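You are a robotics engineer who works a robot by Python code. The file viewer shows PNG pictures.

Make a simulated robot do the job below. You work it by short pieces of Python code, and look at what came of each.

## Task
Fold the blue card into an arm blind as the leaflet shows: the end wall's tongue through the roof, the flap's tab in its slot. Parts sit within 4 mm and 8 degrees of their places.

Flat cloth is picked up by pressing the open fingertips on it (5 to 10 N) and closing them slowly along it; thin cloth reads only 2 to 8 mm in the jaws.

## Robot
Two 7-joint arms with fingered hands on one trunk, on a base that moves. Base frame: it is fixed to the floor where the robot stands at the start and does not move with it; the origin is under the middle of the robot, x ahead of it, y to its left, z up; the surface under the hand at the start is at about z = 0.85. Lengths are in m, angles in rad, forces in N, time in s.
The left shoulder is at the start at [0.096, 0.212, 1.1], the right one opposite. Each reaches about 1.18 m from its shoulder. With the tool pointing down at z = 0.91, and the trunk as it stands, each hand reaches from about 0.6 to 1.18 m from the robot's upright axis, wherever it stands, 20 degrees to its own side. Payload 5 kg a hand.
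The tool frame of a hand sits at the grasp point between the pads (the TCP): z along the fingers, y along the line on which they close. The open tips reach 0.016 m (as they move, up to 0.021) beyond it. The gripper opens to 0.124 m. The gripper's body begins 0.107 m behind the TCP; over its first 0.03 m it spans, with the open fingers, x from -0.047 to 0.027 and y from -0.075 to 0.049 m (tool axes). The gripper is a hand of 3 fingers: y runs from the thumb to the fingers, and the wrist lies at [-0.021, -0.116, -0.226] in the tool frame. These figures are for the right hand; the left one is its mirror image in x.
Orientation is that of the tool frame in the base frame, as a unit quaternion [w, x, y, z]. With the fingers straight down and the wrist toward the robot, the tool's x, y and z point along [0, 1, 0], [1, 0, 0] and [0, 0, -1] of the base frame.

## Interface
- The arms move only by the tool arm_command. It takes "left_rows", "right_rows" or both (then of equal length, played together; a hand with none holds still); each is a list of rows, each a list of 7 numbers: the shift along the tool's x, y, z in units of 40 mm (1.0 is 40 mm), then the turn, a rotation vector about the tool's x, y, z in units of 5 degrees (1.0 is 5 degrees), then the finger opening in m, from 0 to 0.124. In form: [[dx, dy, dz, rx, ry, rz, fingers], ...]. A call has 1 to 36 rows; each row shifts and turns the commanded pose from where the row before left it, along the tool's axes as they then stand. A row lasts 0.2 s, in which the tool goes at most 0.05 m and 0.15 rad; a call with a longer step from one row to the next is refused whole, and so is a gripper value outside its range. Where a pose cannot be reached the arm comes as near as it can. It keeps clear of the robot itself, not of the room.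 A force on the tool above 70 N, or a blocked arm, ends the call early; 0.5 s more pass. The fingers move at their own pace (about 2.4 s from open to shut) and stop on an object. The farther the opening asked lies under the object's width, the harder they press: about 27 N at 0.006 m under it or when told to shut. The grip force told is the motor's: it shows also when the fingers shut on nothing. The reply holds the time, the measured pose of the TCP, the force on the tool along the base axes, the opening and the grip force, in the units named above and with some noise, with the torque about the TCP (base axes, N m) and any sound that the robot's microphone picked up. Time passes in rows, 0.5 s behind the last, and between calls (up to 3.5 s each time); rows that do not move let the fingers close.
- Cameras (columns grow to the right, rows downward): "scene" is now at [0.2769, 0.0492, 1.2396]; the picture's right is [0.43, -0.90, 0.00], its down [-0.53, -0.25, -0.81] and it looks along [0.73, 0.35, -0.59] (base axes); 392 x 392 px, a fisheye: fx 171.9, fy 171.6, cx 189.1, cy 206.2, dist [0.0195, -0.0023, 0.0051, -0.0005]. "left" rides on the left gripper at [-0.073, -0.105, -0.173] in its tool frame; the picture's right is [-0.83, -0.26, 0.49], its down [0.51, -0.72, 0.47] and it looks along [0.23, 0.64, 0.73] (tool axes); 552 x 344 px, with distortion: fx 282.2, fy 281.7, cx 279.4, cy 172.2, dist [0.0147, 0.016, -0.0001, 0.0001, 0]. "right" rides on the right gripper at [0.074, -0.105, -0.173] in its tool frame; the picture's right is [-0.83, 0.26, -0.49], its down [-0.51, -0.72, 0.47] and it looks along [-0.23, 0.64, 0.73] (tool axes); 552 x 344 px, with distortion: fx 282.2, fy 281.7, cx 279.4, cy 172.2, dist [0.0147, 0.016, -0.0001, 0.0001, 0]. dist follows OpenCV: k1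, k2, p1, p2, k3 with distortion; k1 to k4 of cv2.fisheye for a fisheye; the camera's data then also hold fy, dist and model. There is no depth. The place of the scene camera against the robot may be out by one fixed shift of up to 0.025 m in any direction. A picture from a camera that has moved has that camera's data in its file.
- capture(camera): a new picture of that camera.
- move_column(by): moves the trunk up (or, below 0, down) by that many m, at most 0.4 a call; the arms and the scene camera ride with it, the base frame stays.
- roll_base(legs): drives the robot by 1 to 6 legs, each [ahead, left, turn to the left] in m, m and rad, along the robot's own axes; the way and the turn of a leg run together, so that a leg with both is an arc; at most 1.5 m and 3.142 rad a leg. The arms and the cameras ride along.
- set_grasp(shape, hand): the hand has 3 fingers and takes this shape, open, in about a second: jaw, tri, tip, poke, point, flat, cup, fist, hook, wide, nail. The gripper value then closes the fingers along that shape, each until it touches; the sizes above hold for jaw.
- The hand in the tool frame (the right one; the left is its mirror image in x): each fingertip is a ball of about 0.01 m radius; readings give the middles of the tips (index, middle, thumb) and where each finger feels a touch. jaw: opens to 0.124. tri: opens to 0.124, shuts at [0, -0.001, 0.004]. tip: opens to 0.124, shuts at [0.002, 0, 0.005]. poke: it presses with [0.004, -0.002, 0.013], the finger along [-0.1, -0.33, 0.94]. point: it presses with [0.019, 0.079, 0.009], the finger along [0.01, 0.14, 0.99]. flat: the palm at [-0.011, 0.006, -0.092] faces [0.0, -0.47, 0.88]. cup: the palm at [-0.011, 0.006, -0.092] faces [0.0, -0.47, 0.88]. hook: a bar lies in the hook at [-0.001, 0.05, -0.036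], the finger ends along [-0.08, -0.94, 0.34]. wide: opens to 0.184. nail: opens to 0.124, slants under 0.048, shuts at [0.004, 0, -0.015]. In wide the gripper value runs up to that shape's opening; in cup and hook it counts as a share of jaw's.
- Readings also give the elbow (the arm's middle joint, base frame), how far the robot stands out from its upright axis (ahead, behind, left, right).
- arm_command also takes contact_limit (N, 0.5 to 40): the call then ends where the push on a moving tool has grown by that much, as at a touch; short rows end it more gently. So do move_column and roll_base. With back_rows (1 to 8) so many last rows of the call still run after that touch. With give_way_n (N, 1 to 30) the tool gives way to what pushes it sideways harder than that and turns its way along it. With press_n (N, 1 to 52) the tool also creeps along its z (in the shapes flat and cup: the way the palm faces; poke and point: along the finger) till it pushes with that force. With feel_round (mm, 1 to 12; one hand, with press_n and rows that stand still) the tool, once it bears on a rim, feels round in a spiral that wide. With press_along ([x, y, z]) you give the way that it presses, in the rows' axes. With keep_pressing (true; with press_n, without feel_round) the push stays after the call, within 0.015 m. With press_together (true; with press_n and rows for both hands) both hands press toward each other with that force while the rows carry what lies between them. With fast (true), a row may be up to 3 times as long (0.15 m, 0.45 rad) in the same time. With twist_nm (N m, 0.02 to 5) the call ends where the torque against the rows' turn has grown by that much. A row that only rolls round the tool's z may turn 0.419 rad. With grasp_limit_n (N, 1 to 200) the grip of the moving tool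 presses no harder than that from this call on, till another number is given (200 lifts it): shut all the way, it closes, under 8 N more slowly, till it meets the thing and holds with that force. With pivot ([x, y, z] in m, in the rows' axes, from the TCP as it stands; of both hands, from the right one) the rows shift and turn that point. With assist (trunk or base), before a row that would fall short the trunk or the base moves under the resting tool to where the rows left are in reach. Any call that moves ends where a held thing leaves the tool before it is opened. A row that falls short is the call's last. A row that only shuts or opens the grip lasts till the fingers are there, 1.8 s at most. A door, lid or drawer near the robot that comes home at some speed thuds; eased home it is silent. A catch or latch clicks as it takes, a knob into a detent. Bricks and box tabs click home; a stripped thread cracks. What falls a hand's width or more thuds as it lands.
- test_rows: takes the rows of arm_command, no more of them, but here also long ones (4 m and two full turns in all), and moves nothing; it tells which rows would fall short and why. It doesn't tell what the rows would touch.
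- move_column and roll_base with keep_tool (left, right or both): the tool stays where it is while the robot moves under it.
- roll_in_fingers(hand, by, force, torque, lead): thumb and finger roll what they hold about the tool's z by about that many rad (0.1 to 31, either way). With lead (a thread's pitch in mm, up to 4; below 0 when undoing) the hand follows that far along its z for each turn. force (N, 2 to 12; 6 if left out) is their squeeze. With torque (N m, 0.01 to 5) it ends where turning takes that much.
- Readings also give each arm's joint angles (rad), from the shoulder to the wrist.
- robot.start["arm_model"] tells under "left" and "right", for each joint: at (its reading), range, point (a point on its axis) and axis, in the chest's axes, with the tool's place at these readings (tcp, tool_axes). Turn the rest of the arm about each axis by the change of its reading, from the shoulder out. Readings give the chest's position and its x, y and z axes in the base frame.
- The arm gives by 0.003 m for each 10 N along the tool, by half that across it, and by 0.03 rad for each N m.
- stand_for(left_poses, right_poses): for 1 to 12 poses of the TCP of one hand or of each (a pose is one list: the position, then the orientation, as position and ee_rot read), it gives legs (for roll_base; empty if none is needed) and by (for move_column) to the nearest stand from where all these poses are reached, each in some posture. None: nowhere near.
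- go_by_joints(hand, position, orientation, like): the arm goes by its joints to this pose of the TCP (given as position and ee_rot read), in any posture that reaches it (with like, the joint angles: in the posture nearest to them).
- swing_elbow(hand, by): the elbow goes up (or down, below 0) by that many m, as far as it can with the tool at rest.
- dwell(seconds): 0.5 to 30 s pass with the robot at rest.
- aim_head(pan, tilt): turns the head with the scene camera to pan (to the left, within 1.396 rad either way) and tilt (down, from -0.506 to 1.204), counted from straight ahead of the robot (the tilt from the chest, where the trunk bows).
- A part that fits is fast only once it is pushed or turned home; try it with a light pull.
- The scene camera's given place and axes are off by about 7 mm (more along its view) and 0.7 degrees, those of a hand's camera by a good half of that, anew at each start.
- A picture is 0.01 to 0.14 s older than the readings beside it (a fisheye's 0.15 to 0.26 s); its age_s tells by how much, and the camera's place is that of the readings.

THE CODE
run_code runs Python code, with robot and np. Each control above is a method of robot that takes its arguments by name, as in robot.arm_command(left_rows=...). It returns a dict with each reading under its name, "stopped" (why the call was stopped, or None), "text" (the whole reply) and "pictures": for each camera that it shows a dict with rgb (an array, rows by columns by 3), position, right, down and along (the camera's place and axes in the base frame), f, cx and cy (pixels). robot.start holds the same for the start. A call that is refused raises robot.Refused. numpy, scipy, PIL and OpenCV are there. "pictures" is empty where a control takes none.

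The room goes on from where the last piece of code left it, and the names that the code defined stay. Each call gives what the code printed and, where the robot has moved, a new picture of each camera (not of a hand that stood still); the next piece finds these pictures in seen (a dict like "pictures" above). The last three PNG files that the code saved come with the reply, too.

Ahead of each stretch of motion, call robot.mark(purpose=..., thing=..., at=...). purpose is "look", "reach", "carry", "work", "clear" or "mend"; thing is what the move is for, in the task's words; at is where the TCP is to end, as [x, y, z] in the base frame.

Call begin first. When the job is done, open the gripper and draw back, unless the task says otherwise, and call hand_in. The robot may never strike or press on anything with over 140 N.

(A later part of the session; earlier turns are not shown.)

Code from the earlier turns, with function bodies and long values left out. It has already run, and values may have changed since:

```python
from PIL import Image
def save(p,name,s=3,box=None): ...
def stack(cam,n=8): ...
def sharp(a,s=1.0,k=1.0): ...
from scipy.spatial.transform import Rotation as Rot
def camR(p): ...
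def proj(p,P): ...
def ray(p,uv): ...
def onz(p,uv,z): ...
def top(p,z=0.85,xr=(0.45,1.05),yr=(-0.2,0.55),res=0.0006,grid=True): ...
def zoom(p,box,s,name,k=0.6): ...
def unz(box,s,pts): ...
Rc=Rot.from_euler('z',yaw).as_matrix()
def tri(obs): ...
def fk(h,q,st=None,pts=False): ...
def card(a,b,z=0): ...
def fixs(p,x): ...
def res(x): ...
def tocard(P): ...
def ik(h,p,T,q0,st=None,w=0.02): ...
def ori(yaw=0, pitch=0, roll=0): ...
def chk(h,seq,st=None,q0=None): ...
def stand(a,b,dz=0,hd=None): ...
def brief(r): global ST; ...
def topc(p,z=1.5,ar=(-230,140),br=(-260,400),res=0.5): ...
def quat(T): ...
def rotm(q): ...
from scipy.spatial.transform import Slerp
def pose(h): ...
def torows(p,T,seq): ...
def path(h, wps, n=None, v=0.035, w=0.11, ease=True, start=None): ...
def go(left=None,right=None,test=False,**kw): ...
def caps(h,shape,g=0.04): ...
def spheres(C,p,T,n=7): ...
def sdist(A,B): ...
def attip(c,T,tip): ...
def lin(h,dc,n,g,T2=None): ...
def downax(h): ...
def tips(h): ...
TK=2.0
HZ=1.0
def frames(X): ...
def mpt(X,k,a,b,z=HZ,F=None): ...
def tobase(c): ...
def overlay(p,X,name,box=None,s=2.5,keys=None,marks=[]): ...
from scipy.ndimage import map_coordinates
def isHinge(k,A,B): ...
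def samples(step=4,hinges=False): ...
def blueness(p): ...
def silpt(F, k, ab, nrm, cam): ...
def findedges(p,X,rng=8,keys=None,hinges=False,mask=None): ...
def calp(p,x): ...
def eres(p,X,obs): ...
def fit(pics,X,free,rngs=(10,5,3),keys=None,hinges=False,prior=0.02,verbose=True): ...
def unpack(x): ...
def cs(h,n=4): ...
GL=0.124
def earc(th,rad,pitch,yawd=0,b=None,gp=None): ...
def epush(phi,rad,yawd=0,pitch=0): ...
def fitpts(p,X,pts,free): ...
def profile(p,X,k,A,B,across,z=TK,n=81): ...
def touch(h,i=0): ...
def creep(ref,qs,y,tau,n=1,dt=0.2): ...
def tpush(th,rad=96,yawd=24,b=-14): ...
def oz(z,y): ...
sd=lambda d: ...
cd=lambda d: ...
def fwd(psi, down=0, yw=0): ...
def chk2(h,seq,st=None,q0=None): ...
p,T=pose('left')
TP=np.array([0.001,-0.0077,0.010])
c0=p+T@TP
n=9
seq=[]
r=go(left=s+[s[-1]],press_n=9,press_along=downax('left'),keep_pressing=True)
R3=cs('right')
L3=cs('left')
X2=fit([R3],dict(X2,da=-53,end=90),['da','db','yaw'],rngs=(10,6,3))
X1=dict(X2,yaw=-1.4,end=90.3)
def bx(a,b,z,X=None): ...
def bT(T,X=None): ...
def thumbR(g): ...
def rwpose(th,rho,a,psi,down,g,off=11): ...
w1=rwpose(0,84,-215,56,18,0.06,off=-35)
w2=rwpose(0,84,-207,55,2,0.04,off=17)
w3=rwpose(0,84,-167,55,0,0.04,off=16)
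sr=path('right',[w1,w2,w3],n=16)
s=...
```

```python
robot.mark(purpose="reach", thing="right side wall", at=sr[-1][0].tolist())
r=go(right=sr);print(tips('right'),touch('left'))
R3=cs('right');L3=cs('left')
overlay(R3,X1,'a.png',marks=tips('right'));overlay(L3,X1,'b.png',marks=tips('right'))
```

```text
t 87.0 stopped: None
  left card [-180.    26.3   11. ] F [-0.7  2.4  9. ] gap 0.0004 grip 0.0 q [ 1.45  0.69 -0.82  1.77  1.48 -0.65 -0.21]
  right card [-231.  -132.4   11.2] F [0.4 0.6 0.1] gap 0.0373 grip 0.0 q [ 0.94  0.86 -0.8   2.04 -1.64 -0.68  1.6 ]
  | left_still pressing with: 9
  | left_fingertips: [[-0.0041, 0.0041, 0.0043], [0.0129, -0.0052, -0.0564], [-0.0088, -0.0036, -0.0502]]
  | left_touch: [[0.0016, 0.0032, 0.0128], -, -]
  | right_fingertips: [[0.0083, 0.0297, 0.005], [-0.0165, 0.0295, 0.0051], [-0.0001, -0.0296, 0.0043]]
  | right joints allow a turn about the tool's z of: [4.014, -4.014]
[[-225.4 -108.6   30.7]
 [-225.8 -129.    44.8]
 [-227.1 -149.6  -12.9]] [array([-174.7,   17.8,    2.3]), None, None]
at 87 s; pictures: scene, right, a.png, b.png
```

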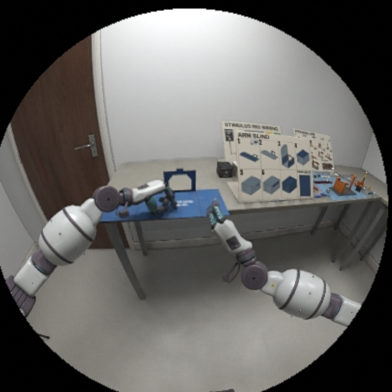

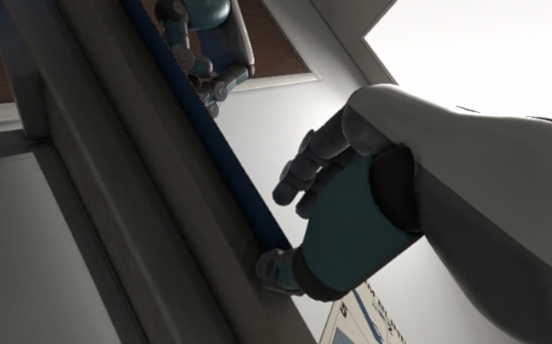

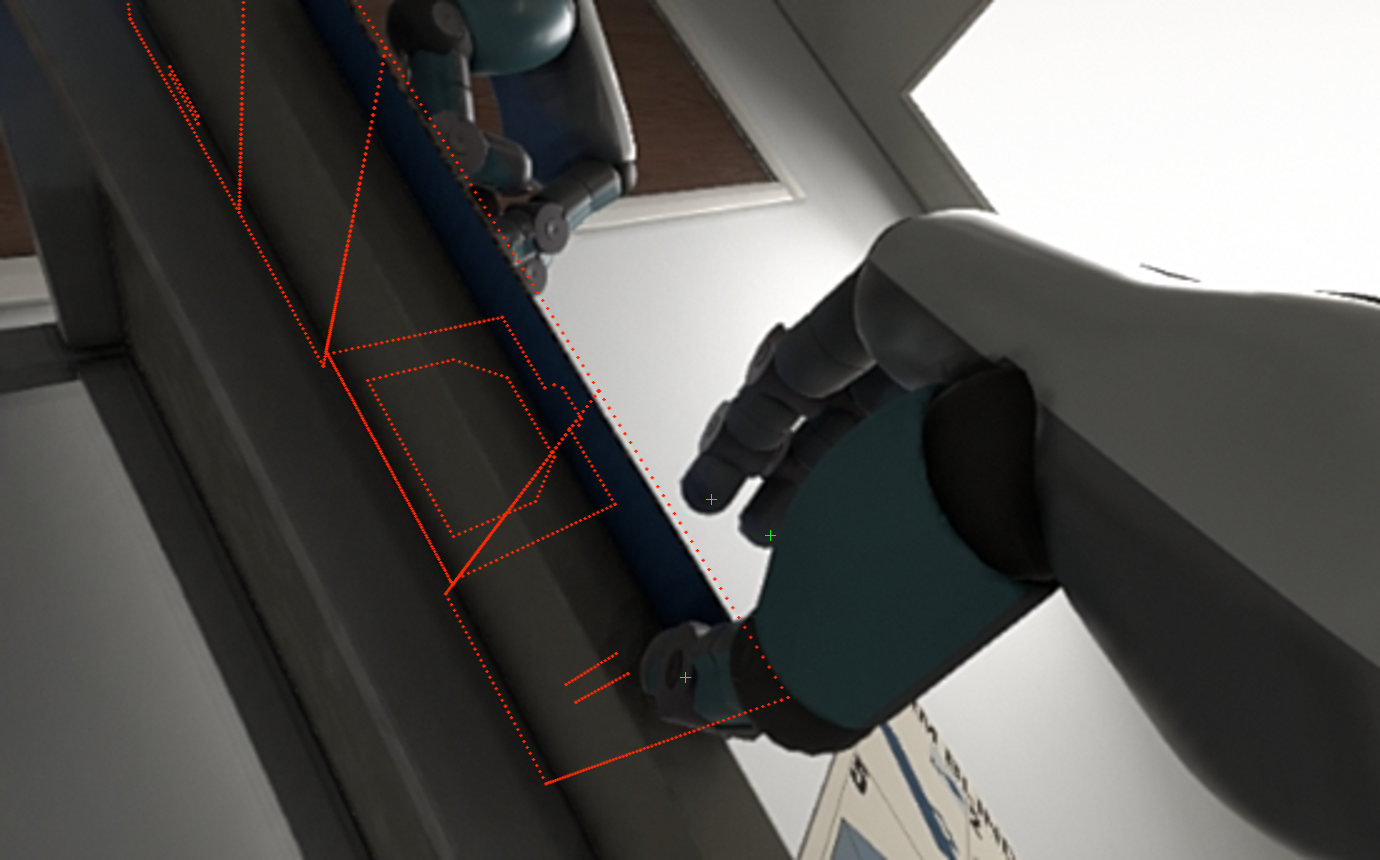

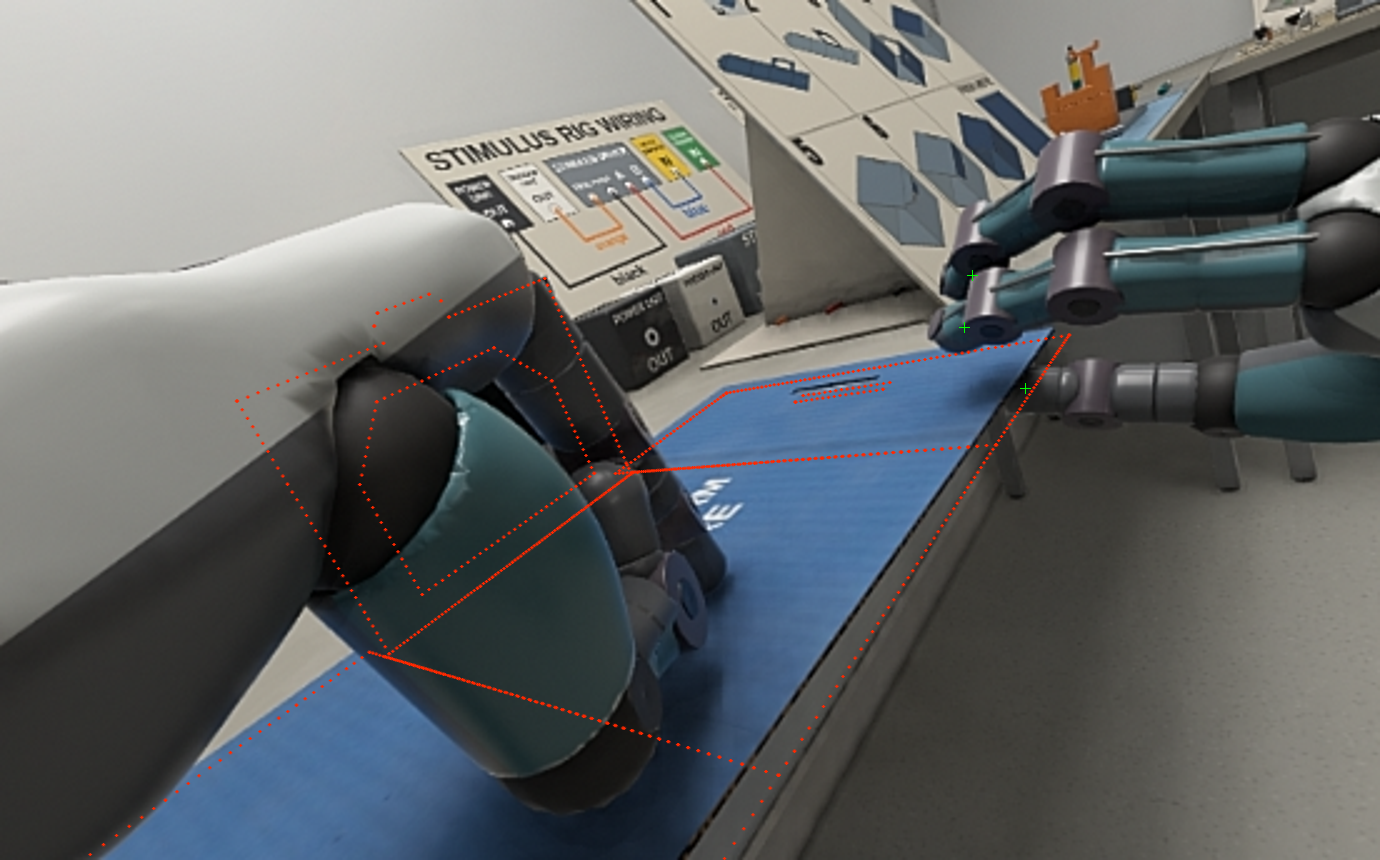

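```python
_findedges=findedges
def findedges(p,X,rng=8,keys=None,hinges=False,mask=None):
    obs=_findedges(p,X,rng,keys,hinges,mask);have={(o[0],tuple(o[1])) for o in obs}
    F=frames(X);a=p.get('f32',p['rgb']).astype(float);cam=tocard(p['position']);H,W=a.shape[:2]
    bl=a[...,2]-a[...,0];gb=a[...,2]-a[...,1];tot=a[...,2]+a[...,0]+10
    for k,ab,t,nrm in samples(hinges=hinges):
        if (keys is not None and k not in keys) or (k,tuple(ab)) in have: continue
        R,tt_=F[k];z=HZ+np.sign((cam-(R@np.r_[ab,HZ]+tt_))@R[:,2])*TK/2   # edge of the face that is seen
        u=proj(p,tobase([mpt(X,k,*ab,z,F),mpt(X,k,*(ab+t),z,F),mpt(X,k,*(ab+nrm),z,F)]))
        if not np.all(np.isfinite(u)) or not(3<u[0,0]<W-4 and 3<u[0,1]<H-4): continue
        tt=u[1]-u[0];tt/=np.linalg.norm(tt);n=np.array([tt[1],-tt[0]]);n*=np.sign(n@(u[2]-u[0]))
        s=np.arange(-rng-3,rng+3.01,0.25);q=u[0]+s[:,None]*n
        def smp(im): return np.mean([map_coordinates(im,[(q+d*tt)[:,1],(q+d*tt)[:,0]],order=1,mode='nearest') for d in(-1,0,1)],0)
        b=smp(bl);g=smp(gb);T_=smp(tot);best=None
        for i in range(12,len(s)-12):
            bi=b[i-12:i-7].mean();bo=b[i+7:i+12].mean()
            if bi>14 and bi/T_[i-12:i-7].mean()>0.2 and g[i-12:i-7].mean()>0.35*bi and bo<0.2*bi and T_[i+7:i+12].mean()<260:
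                mid=(bi+bo)/2
                if b[i]>=mid>b[i+1]:
                    e=s[i]+0.25*(b[i]-mid)/(b[i]-b[i+1])
                    if best is None or abs(e)<abs(best): best=e
        if best is not None: obs.append((k,ab,z,u[0]+best*n,n))
    return obs
X2=fit([L3,R3],dict(X1,da=-52,db=-4),['da','db','yaw'],keys=['floor','rw','lw']);fit([L3],X2,['da','db','yaw'],keys=['floor','rw','lw'])
overlay(L3,X2,'b.png',marks=tips('right'))
```

```text
{'da': -49.96, 'db': -8.29, 'yaw': -1.26} n [132, 42] med 0.22
{'da': -49.71, 'db': -8.29, 'yaw': -1.29} n [133] med 0.07
at 87 s; pictures: b.png
```

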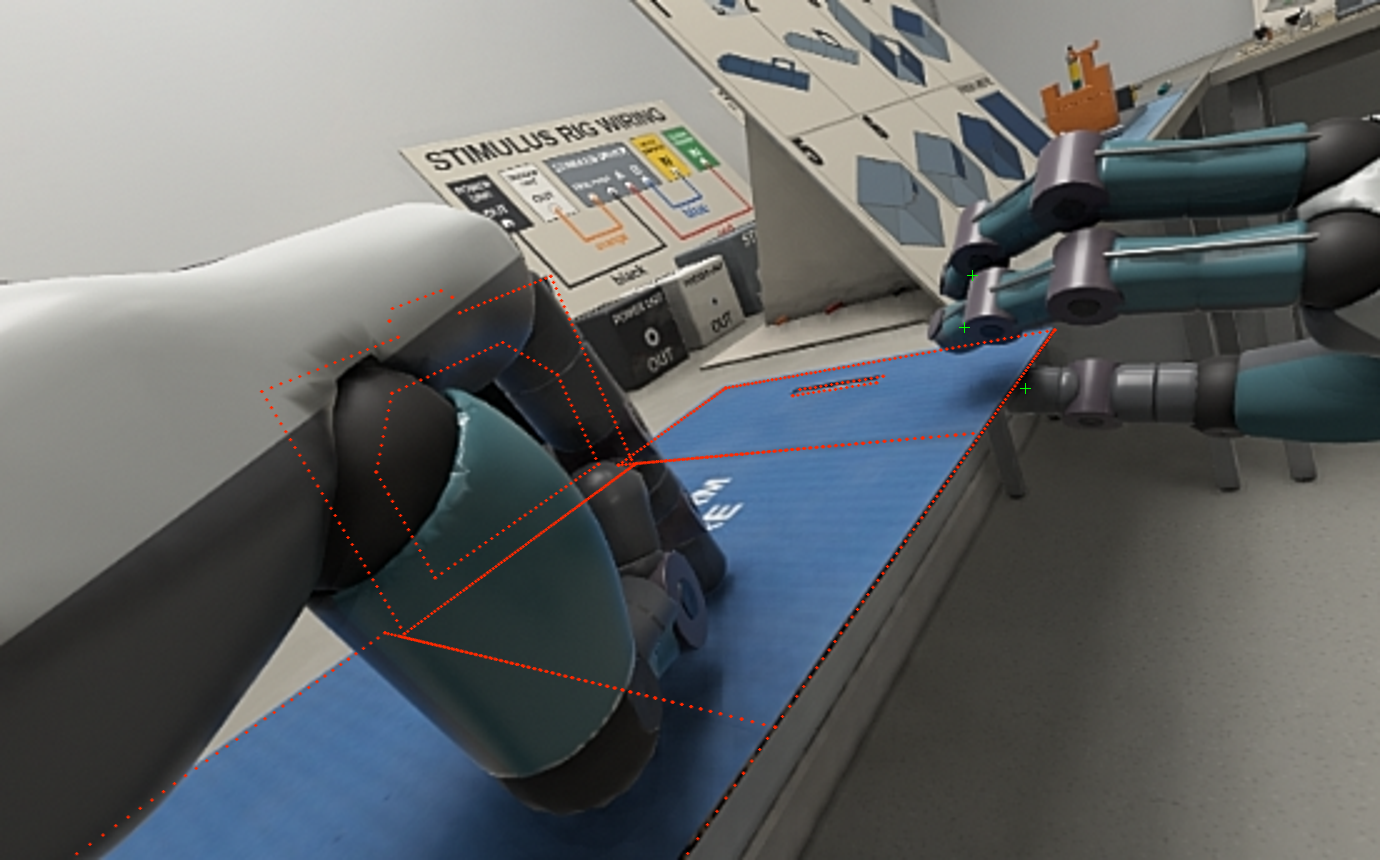

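```python
X1=dict(X2,db=-7.0)
pl=[(0,76,-170,55,0,0.04,14),(4,76,-170,53,0,0.04,11),(10,76,-170,49,0,0.04,11),(17,75,-169,44,1,0.04,11),(25,73,-163,38,2,0.036,11),(33,70,-155,31,3,0.036,11),(42,66,-147,24,4,0.033,11),(51,62,-141,17,4.5,0.033,11),(59,58,-137,11,5,0.03,11),(66,55,-135,6,5,0.03,11),(71,53,-135,2,5,0.03,11),(73.5,52,-135,0,5,0.03,11)]
seq=[rwpose(*a) for a in pl]
print(np.round(tocard(seq[-1][0])-tocard(bx(-139,-70,48)),1))
go(right=seq,test=True)
robot.mark(purpose="work", thing="right side wall (fold up)", at=seq[-1][0].tolist())
r=go(right=seq);print(tips('right'),touch('left'),touch('right'))
R3=cs('right');L3=cs('left')
X2=fit([L3,R3],dict(X1,rw=73),['da','db','yaw','rw'],keys=['floor','rw','lw'])
overlay(R3,X2,'a.png',marks=tips('right'));overlay(L3,X2,'b.png',marks=tips('right'))
```

```text
[0.  0.2 0.1]
every row is in reach
right fingertips at the last pose, as now bent (base frame): [[0.554, 0.011, 0.889], [0.556, 0.01, 0.914], [0.537, -0.047, 0.898]]
t 90.1 stopped: None
  left card [-180.9   25.5   13.9] F [0.6 0.3 8.3] gap 0.0004 grip 0.1 q [ 1.45  0.68 -0.82  1.77  1.48 -0.66 -0.2 ]
  right card [-192.8  -78.    48.8] F [ 0.2 -0.7 -0.3] gap 0.0301 grip 0.2 q [ 1.74  1.01 -1.44  2.14 -0.34 -0.5   0.1 ]
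  | left_still pressing with: 9
  | left_fingertips: [[-0.0063, -0.0084, -0.0005], [0.0129, -0.0052, -0.0564], [-0.0088, -0.0036, -0.0502]]
  | left_touch: [[0.0015, -0.0082, 0.0103], -, -]
  | right_fingertips: [[0.0078, 0.0241, 0.0054], [-0.016, 0.0248, 0.0051], [0.0005, -0.0245, 0.0029]]
  | right_touch: [-, -, [-0.0041, -0.0167, 0.0031]]
  | right joints allow a turn about the tool's z of: [4.712, -3.316]
[[-187.6  -53.9   40.7]
 [-185.9  -53.4   64.5]
 [-190.5 -102.5   47.9]] [array([-182.4,   25.4,    0.7]), None, None] [None, None, array([-189.7,  -94.8,   52.5])]
{'da': -56.36, 'db': 3.25, 'yaw': 0.05, 'rw': 64.44} n [128, 99] med 0.41
at 90 s; pictures: scene, right, left, a.png, b.png
```

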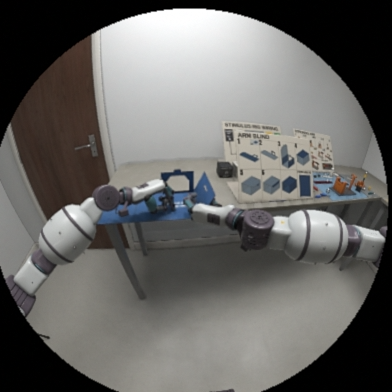

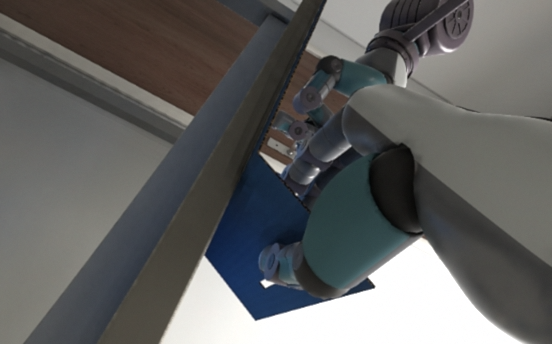

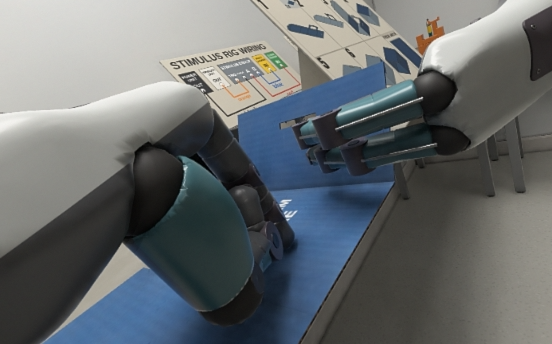

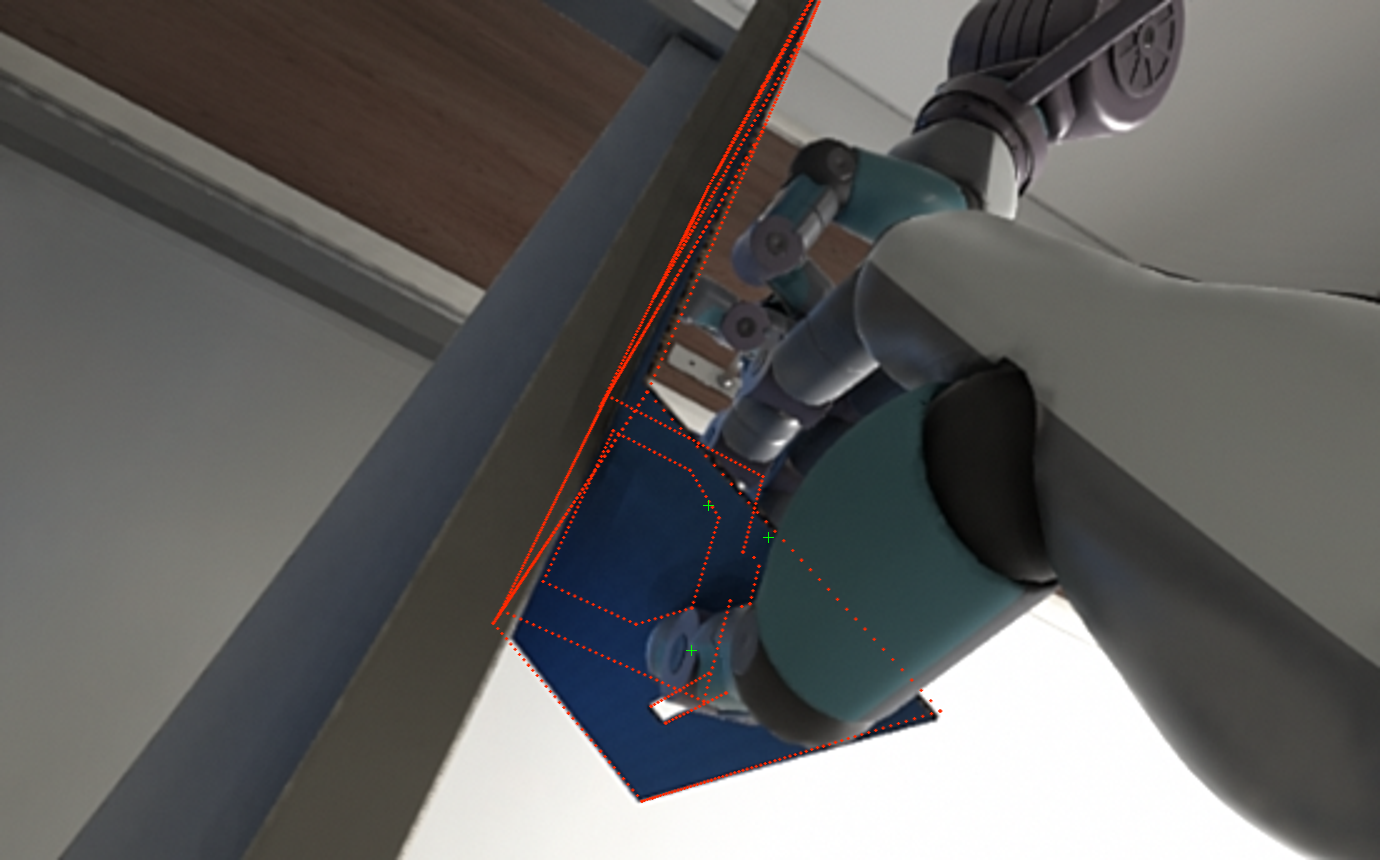

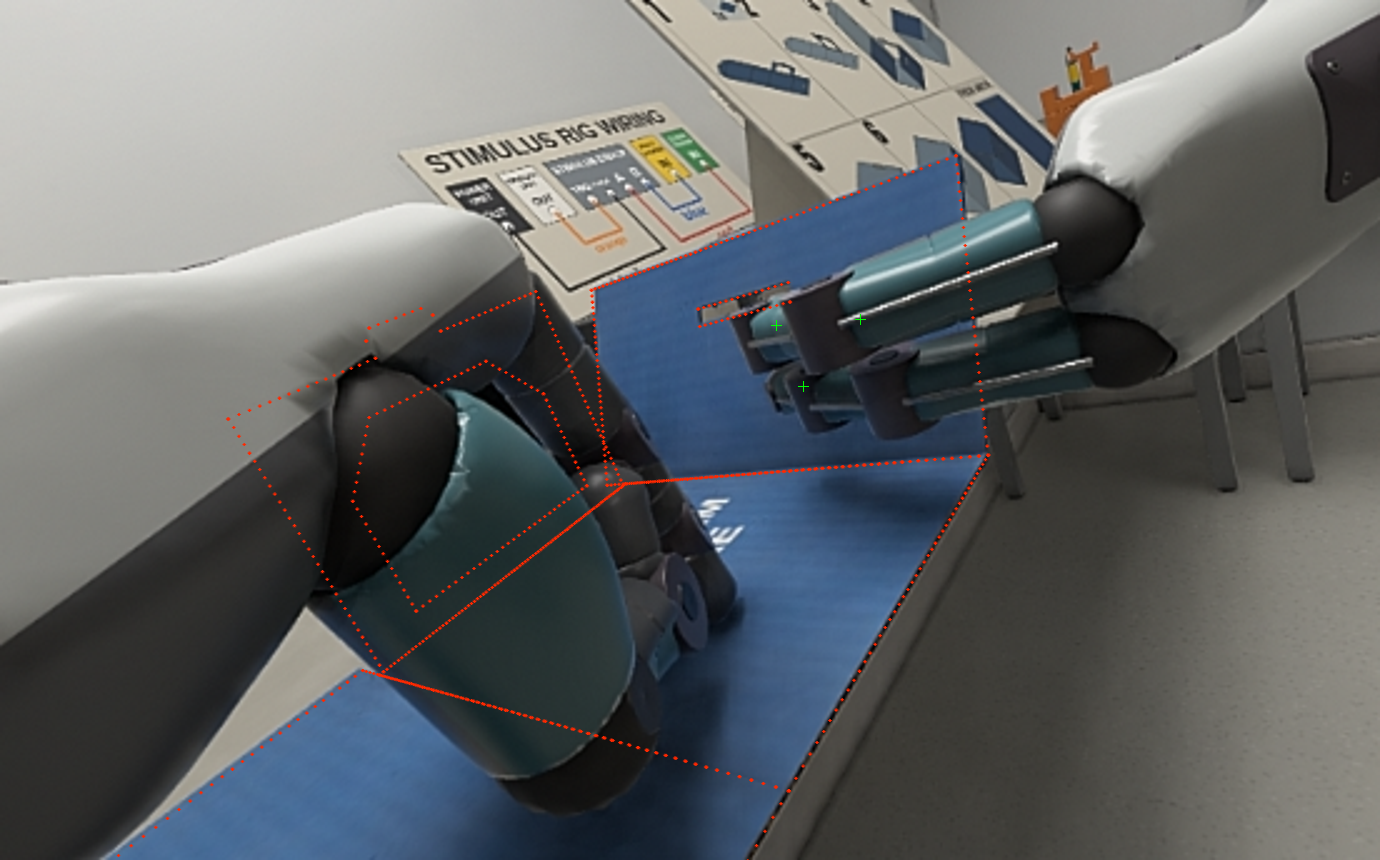

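```python
X1=dict(X2)
T=bT(fwd(0,5));pt=bx(-137,-70,48)
sr=path('right',[(pt,T,0.03)],n=3,ease=False)
sr=[(a,b,g) for (a,b,_),g in zip(sr,(0.03,0.02,0.0))]+[(pt,T,0.0)]*3
robot.mark(purpose="work", thing="right side wall (upright, hold it)", at=pt.tolist())
r=go(right=sr);print(tips('right'),touch('left'),touch('right'))
R3=cs('right');L3=cs('left')
X2=fit([L3,R3],dict(X1,rw=88),['da','db','yaw','rw'],keys=['floor','rw','lw'])
overlay(R3,X2,'a.png',marks=tips('right'));overlay(L3,X2,'b.png',marks=tips('right'))
```

```text
t 91.8 stopped: None
  left card [-178.5   25.9   13.4] F [1.  2.7 8.4] gap 0.0004 grip 0.0 q [ 1.45  0.68 -0.82  1.76  1.48 -0.66 -0.21]
  right card [-193.8  -66.9   47.5] F [-2.5 -3.2  1.3] gap 0.0109 grip 27.0 q [ 1.74  1.   -1.44  2.14 -0.33 -0.49  0.09]
  | left_mean force: [0.35, 1.95, 8.02]
  | left_still pressing with: 9
  | left_fingertips: [[-0.0056, -0.0045, 0.0017], [0.0129, -0.0052, -0.0564], [-0.0088, -0.0036, -0.0502]]
  | left_touch: [[0.0028, -0.0047, 0.0106], -, -]
  | right_mean force: [-2.76, -3.91, 0.7]
  | right_fingertips: [[0.0079, 0.0091, 0.0032], [-0.0155, 0.0106, 0.0029], [0.0009, -0.0077, -0.0002]]
  | right_touch: [[0.0081, 0.0018, 0.0022], [-0.0168, 0.0021, 0.0021], [0.0003, 0.0005, 0.0001]]
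  | right joints allow a turn about the tool's z of: [4.712, -3.316]
[[-191.3  -57.8   39.4]
 [-189.6  -56.4   62.7]
 [-194.1  -74.6   46.6]] [array([-177. ,   24.2,    1.7]), None, None] [array([-192.3,  -65.1,   39.2]), array([-190.3,  -64.9,   64.1]), array([-193.8,  -66.4,   47.2])]
{'da': -55.27, 'db': 10.26, 'yaw': 0.11, 'rw': 90.52} n [115, 57] med 0.24
at 92 s; pictures: scene, right, a.png, b.png
```

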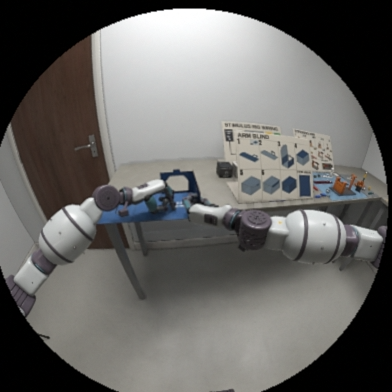

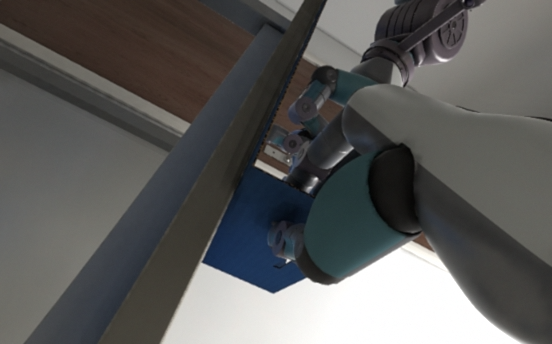

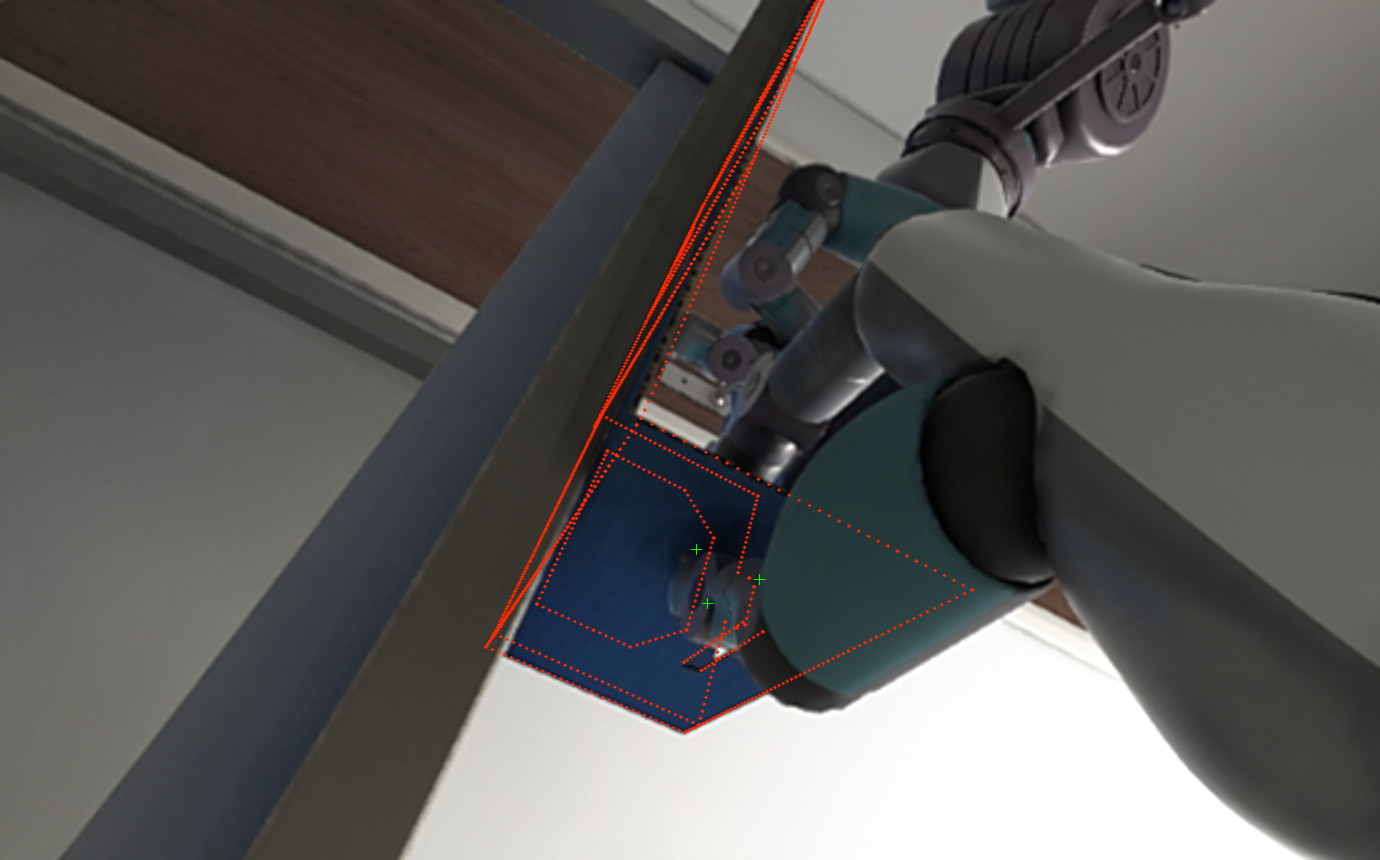

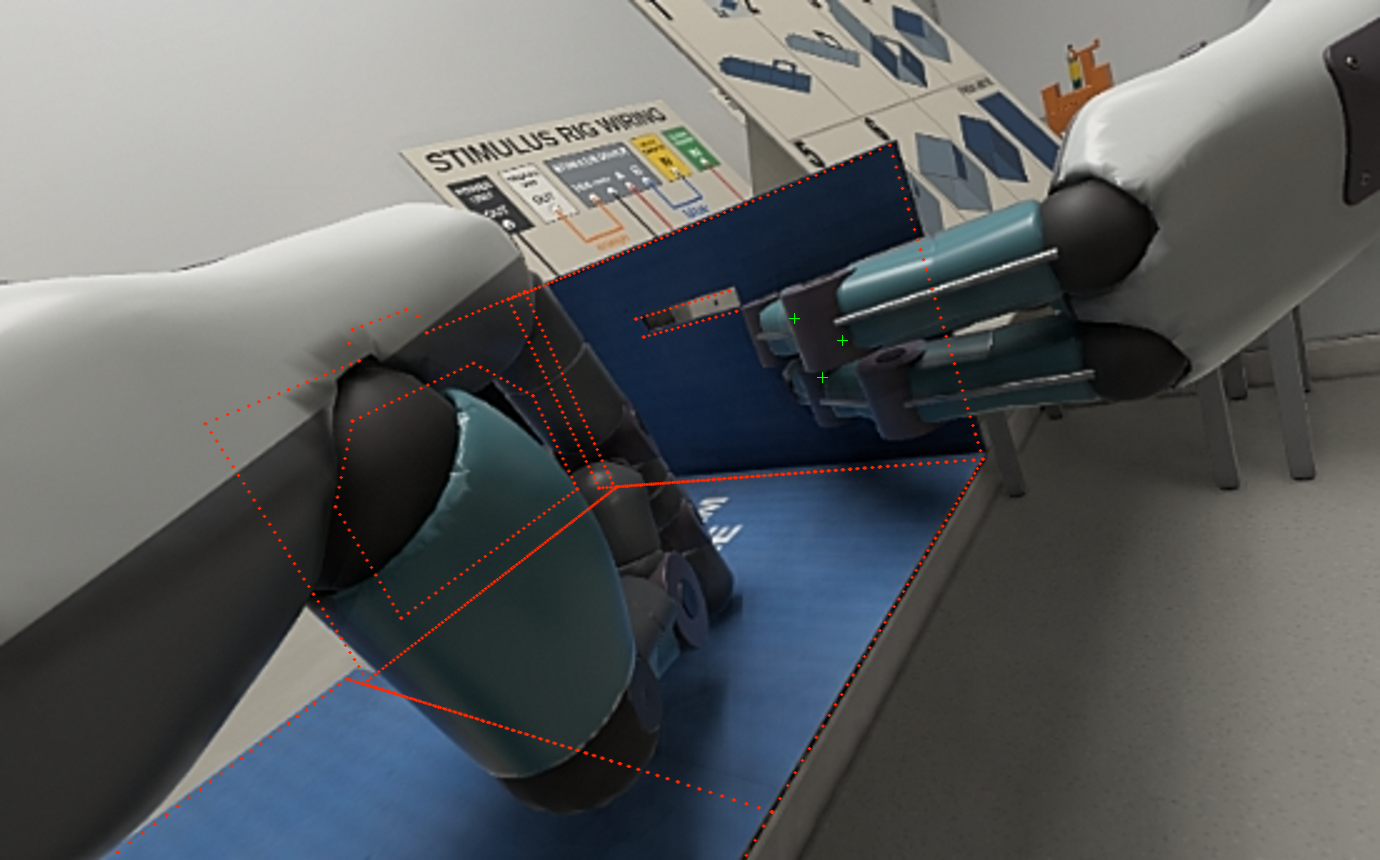

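```python
X1=dict(X2,db=4.5)
p,T=pose('left')
sl=path('left',[(p+Rc@[-0.004,0.008,0.028],T,GL),(card(-235,130,85),Slerp([0,1],Rot.from_matrix([T,fwd(170,38)]))(0.55).as_matrix(),GL),(card(-290,280,85),fwd(170,38),GL)],v=0.03,w=0.1)
print(len(sl));go(left=sl,test=True)
robot.mark(purpose="reach", thing="left side wall and roof", at=sl[-1][0].tolist())
r=go(left=sl);print(touch('right'))
r=robot.set_grasp(shape='nail',hand='left');brief(r)
R3=cs('right');L3=cs('left')
X2=fit([L3,R3],X1,['da','db','yaw','rw'],keys=['floor','rw','lw','roof','flap','tab'])
overlay(R3,X2,'a.png',marks=tips('right'));overlay(L3,X2,'b.png',marks=tips('right'))
```

```text
15
every row is in reach
left fingertips at the last pose, as now bent (base frame): [[0.538, 0.357, 0.925], [0.507, 0.368, 0.975], [0.498, 0.366, 0.955]]
t 95.4 stopped: None
  left card [-290.7  279.9   80.3] F [ 0.1 -0.3 -0.3] gap 0.0004 grip 0.1 q [ 1.38  1.37 -0.78  2.28  1.22 -0.53 -0.75]
  right card [-192.6  -64.5   47.8] F [-0.3  0.2  0.8] gap 0.0066 grip 27.3 q [ 1.75  1.   -1.44  2.14 -0.32 -0.49  0.08]
  | left_fingertips: [[-0.0052, 0.0011, 0.0039], [0.0129, -0.0052, -0.0564], [-0.0088, -0.0036, -0.0502]]
  | right_fingertips: [[0.0076, 0.0087, 0.0029], [-0.0166, 0.0095, 0.0029], [-0.0002, -0.0078, 0.0011]]
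  | right_touch: [[0.0077, 0.0021, 0.0027], [-0.0151, 0.0027, 0.004], [0.0, 0.0004, 0.0012]]
  | left joints allow a turn about the tool's z of: [3.665, -3.665]
[array([-190.6,  -62.5,   39.9]), array([-187.3,  -61.8,   62.5]), array([-191.4,  -64.1,   47.7])]
t 96.3 stopped: None
  left card [-290.4  280.3   80.6] F [ 0.1 -0.4  0.1] gap 0.1109 grip 0.1 q [ 1.39  1.37 -0.78  2.27  1.22 -0.53 -0.75]
  right card [-192.6  -64.5   47.8] F [0.1 0.2 1.4] gap 0.0066 grip 26.8 q [ 1.75  1.   -1.45  2.14 -0.32 -0.49  0.08]
  | left_fingertips: [[0.001, 0.0647, 0.0052], [0.0129, -0.0052, -0.0564], [-0.0003, -0.0692, 0.0032]]
  | right_fingertips: [[0.0076, 0.0087, 0.0029], [-0.0166, 0.0095, 0.0029], [-0.0002, -0.0078, 0.0011]]
  | right_touch: [[0.0081, 0.0023, 0.0027], [-0.0155, 0.0023, 0.0032], [0.0011, 0.0003, 0.0008]]
{'da': -48.96, 'db': 9.44, 'yaw': -1.65, 'rw': 89.11} n [222, 62] med 0.31
at 98 s; pictures: scene, right, left, a.png, b.png
```

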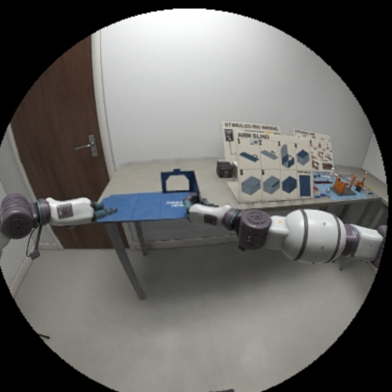

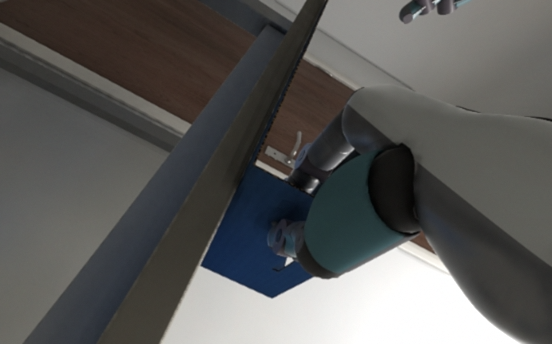

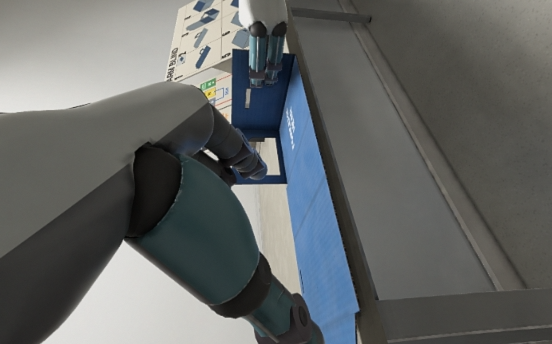

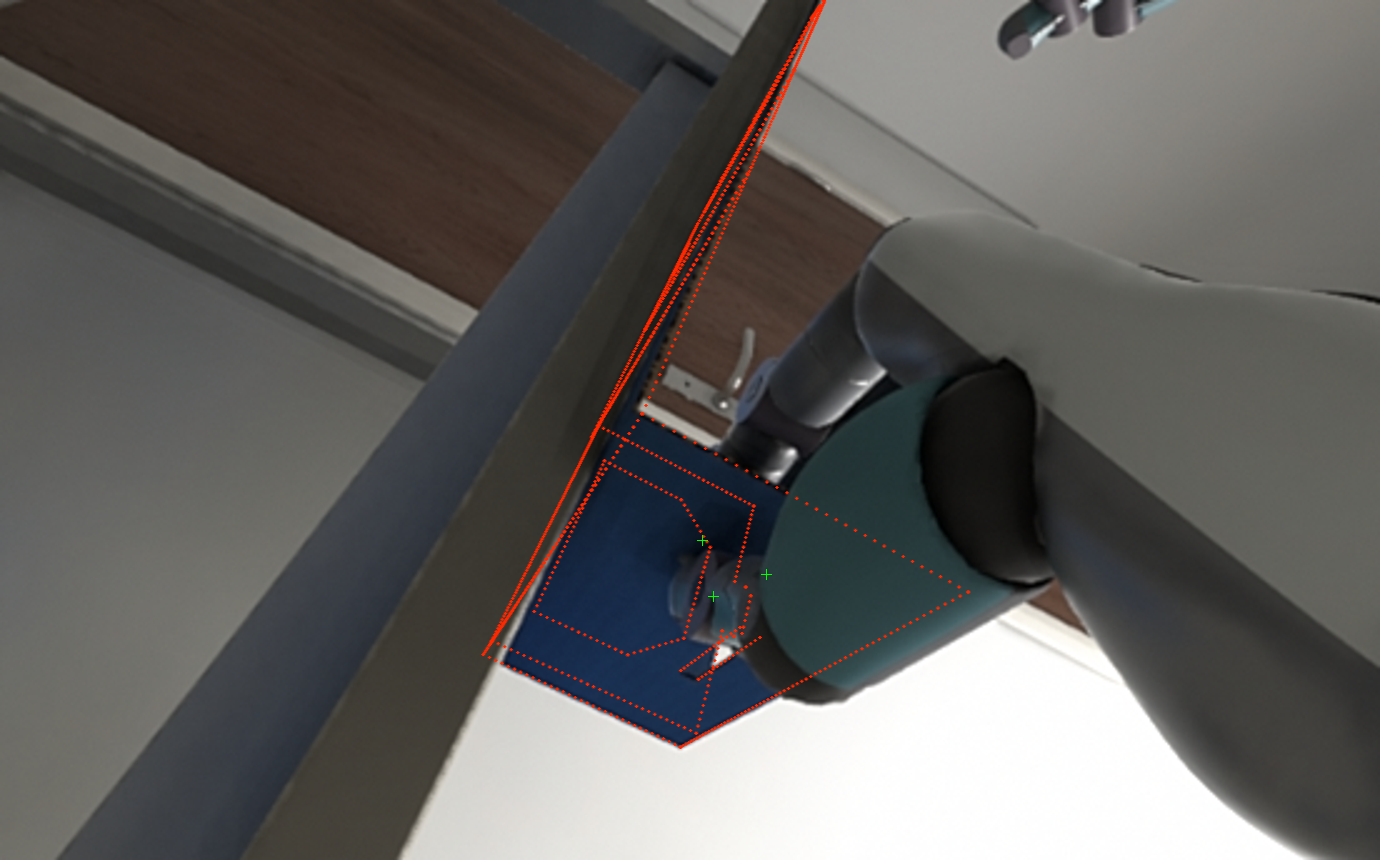

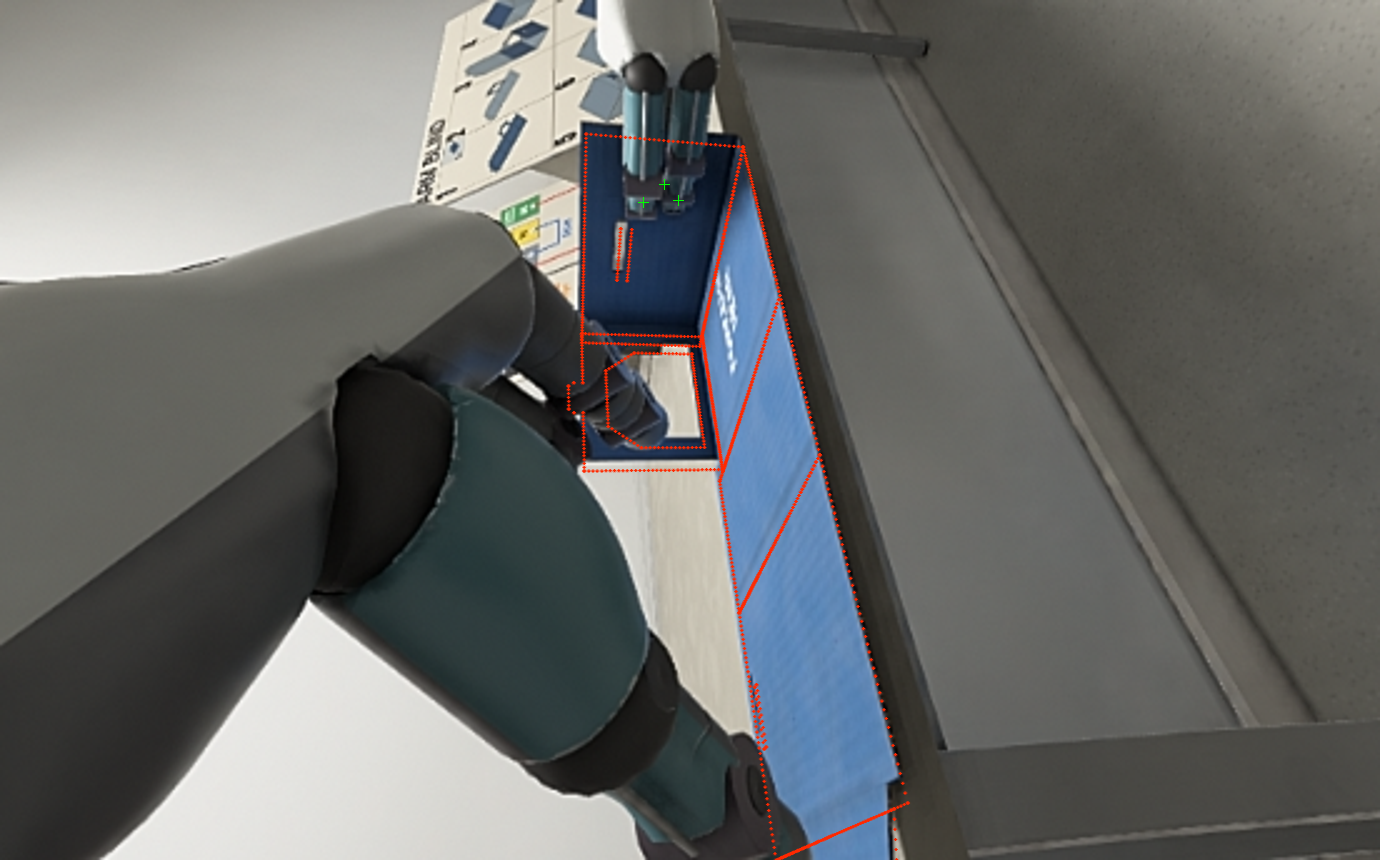

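```python
XL=fit([L3],dict(X2,da=-55,db=5,yaw=-1),['da','db','yaw','rw','end'],rngs=(8,5,3,2))
XR=fit([R3],X2,['da','db','yaw','rw'],keys=['rw'])
XL2=fit([L3],XL,['da','db','yaw','rw','end','dz','roll','pitch'],rngs=(5,3,2))
overlay(L3,XL,'a.png',(200,20,400,344),4,marks=tips('right'));overlay(L3,XL2,'b.png',(200,20,400,344),4,marks=tips('right'))
```

```text
{'da': -48.33, 'db': -0.78, 'yaw': -1.37, 'rw': 88.46, 'end': 90.64} n [295] med 0.47
{'da': -50.46, 'db': 8.75, 'yaw': -1.4, 'rw': 89.29} n [56] med 0.09
{'da': -59.99, 'db': 7.74, 'yaw': 0.02, 'rw': 94.17, 'end': 91.98, 'dz': 5.07, 'roll': 0.63, 'pitch': -0.48} n [296] med 0.19
at 98 s; pictures: a.png, b.png
```

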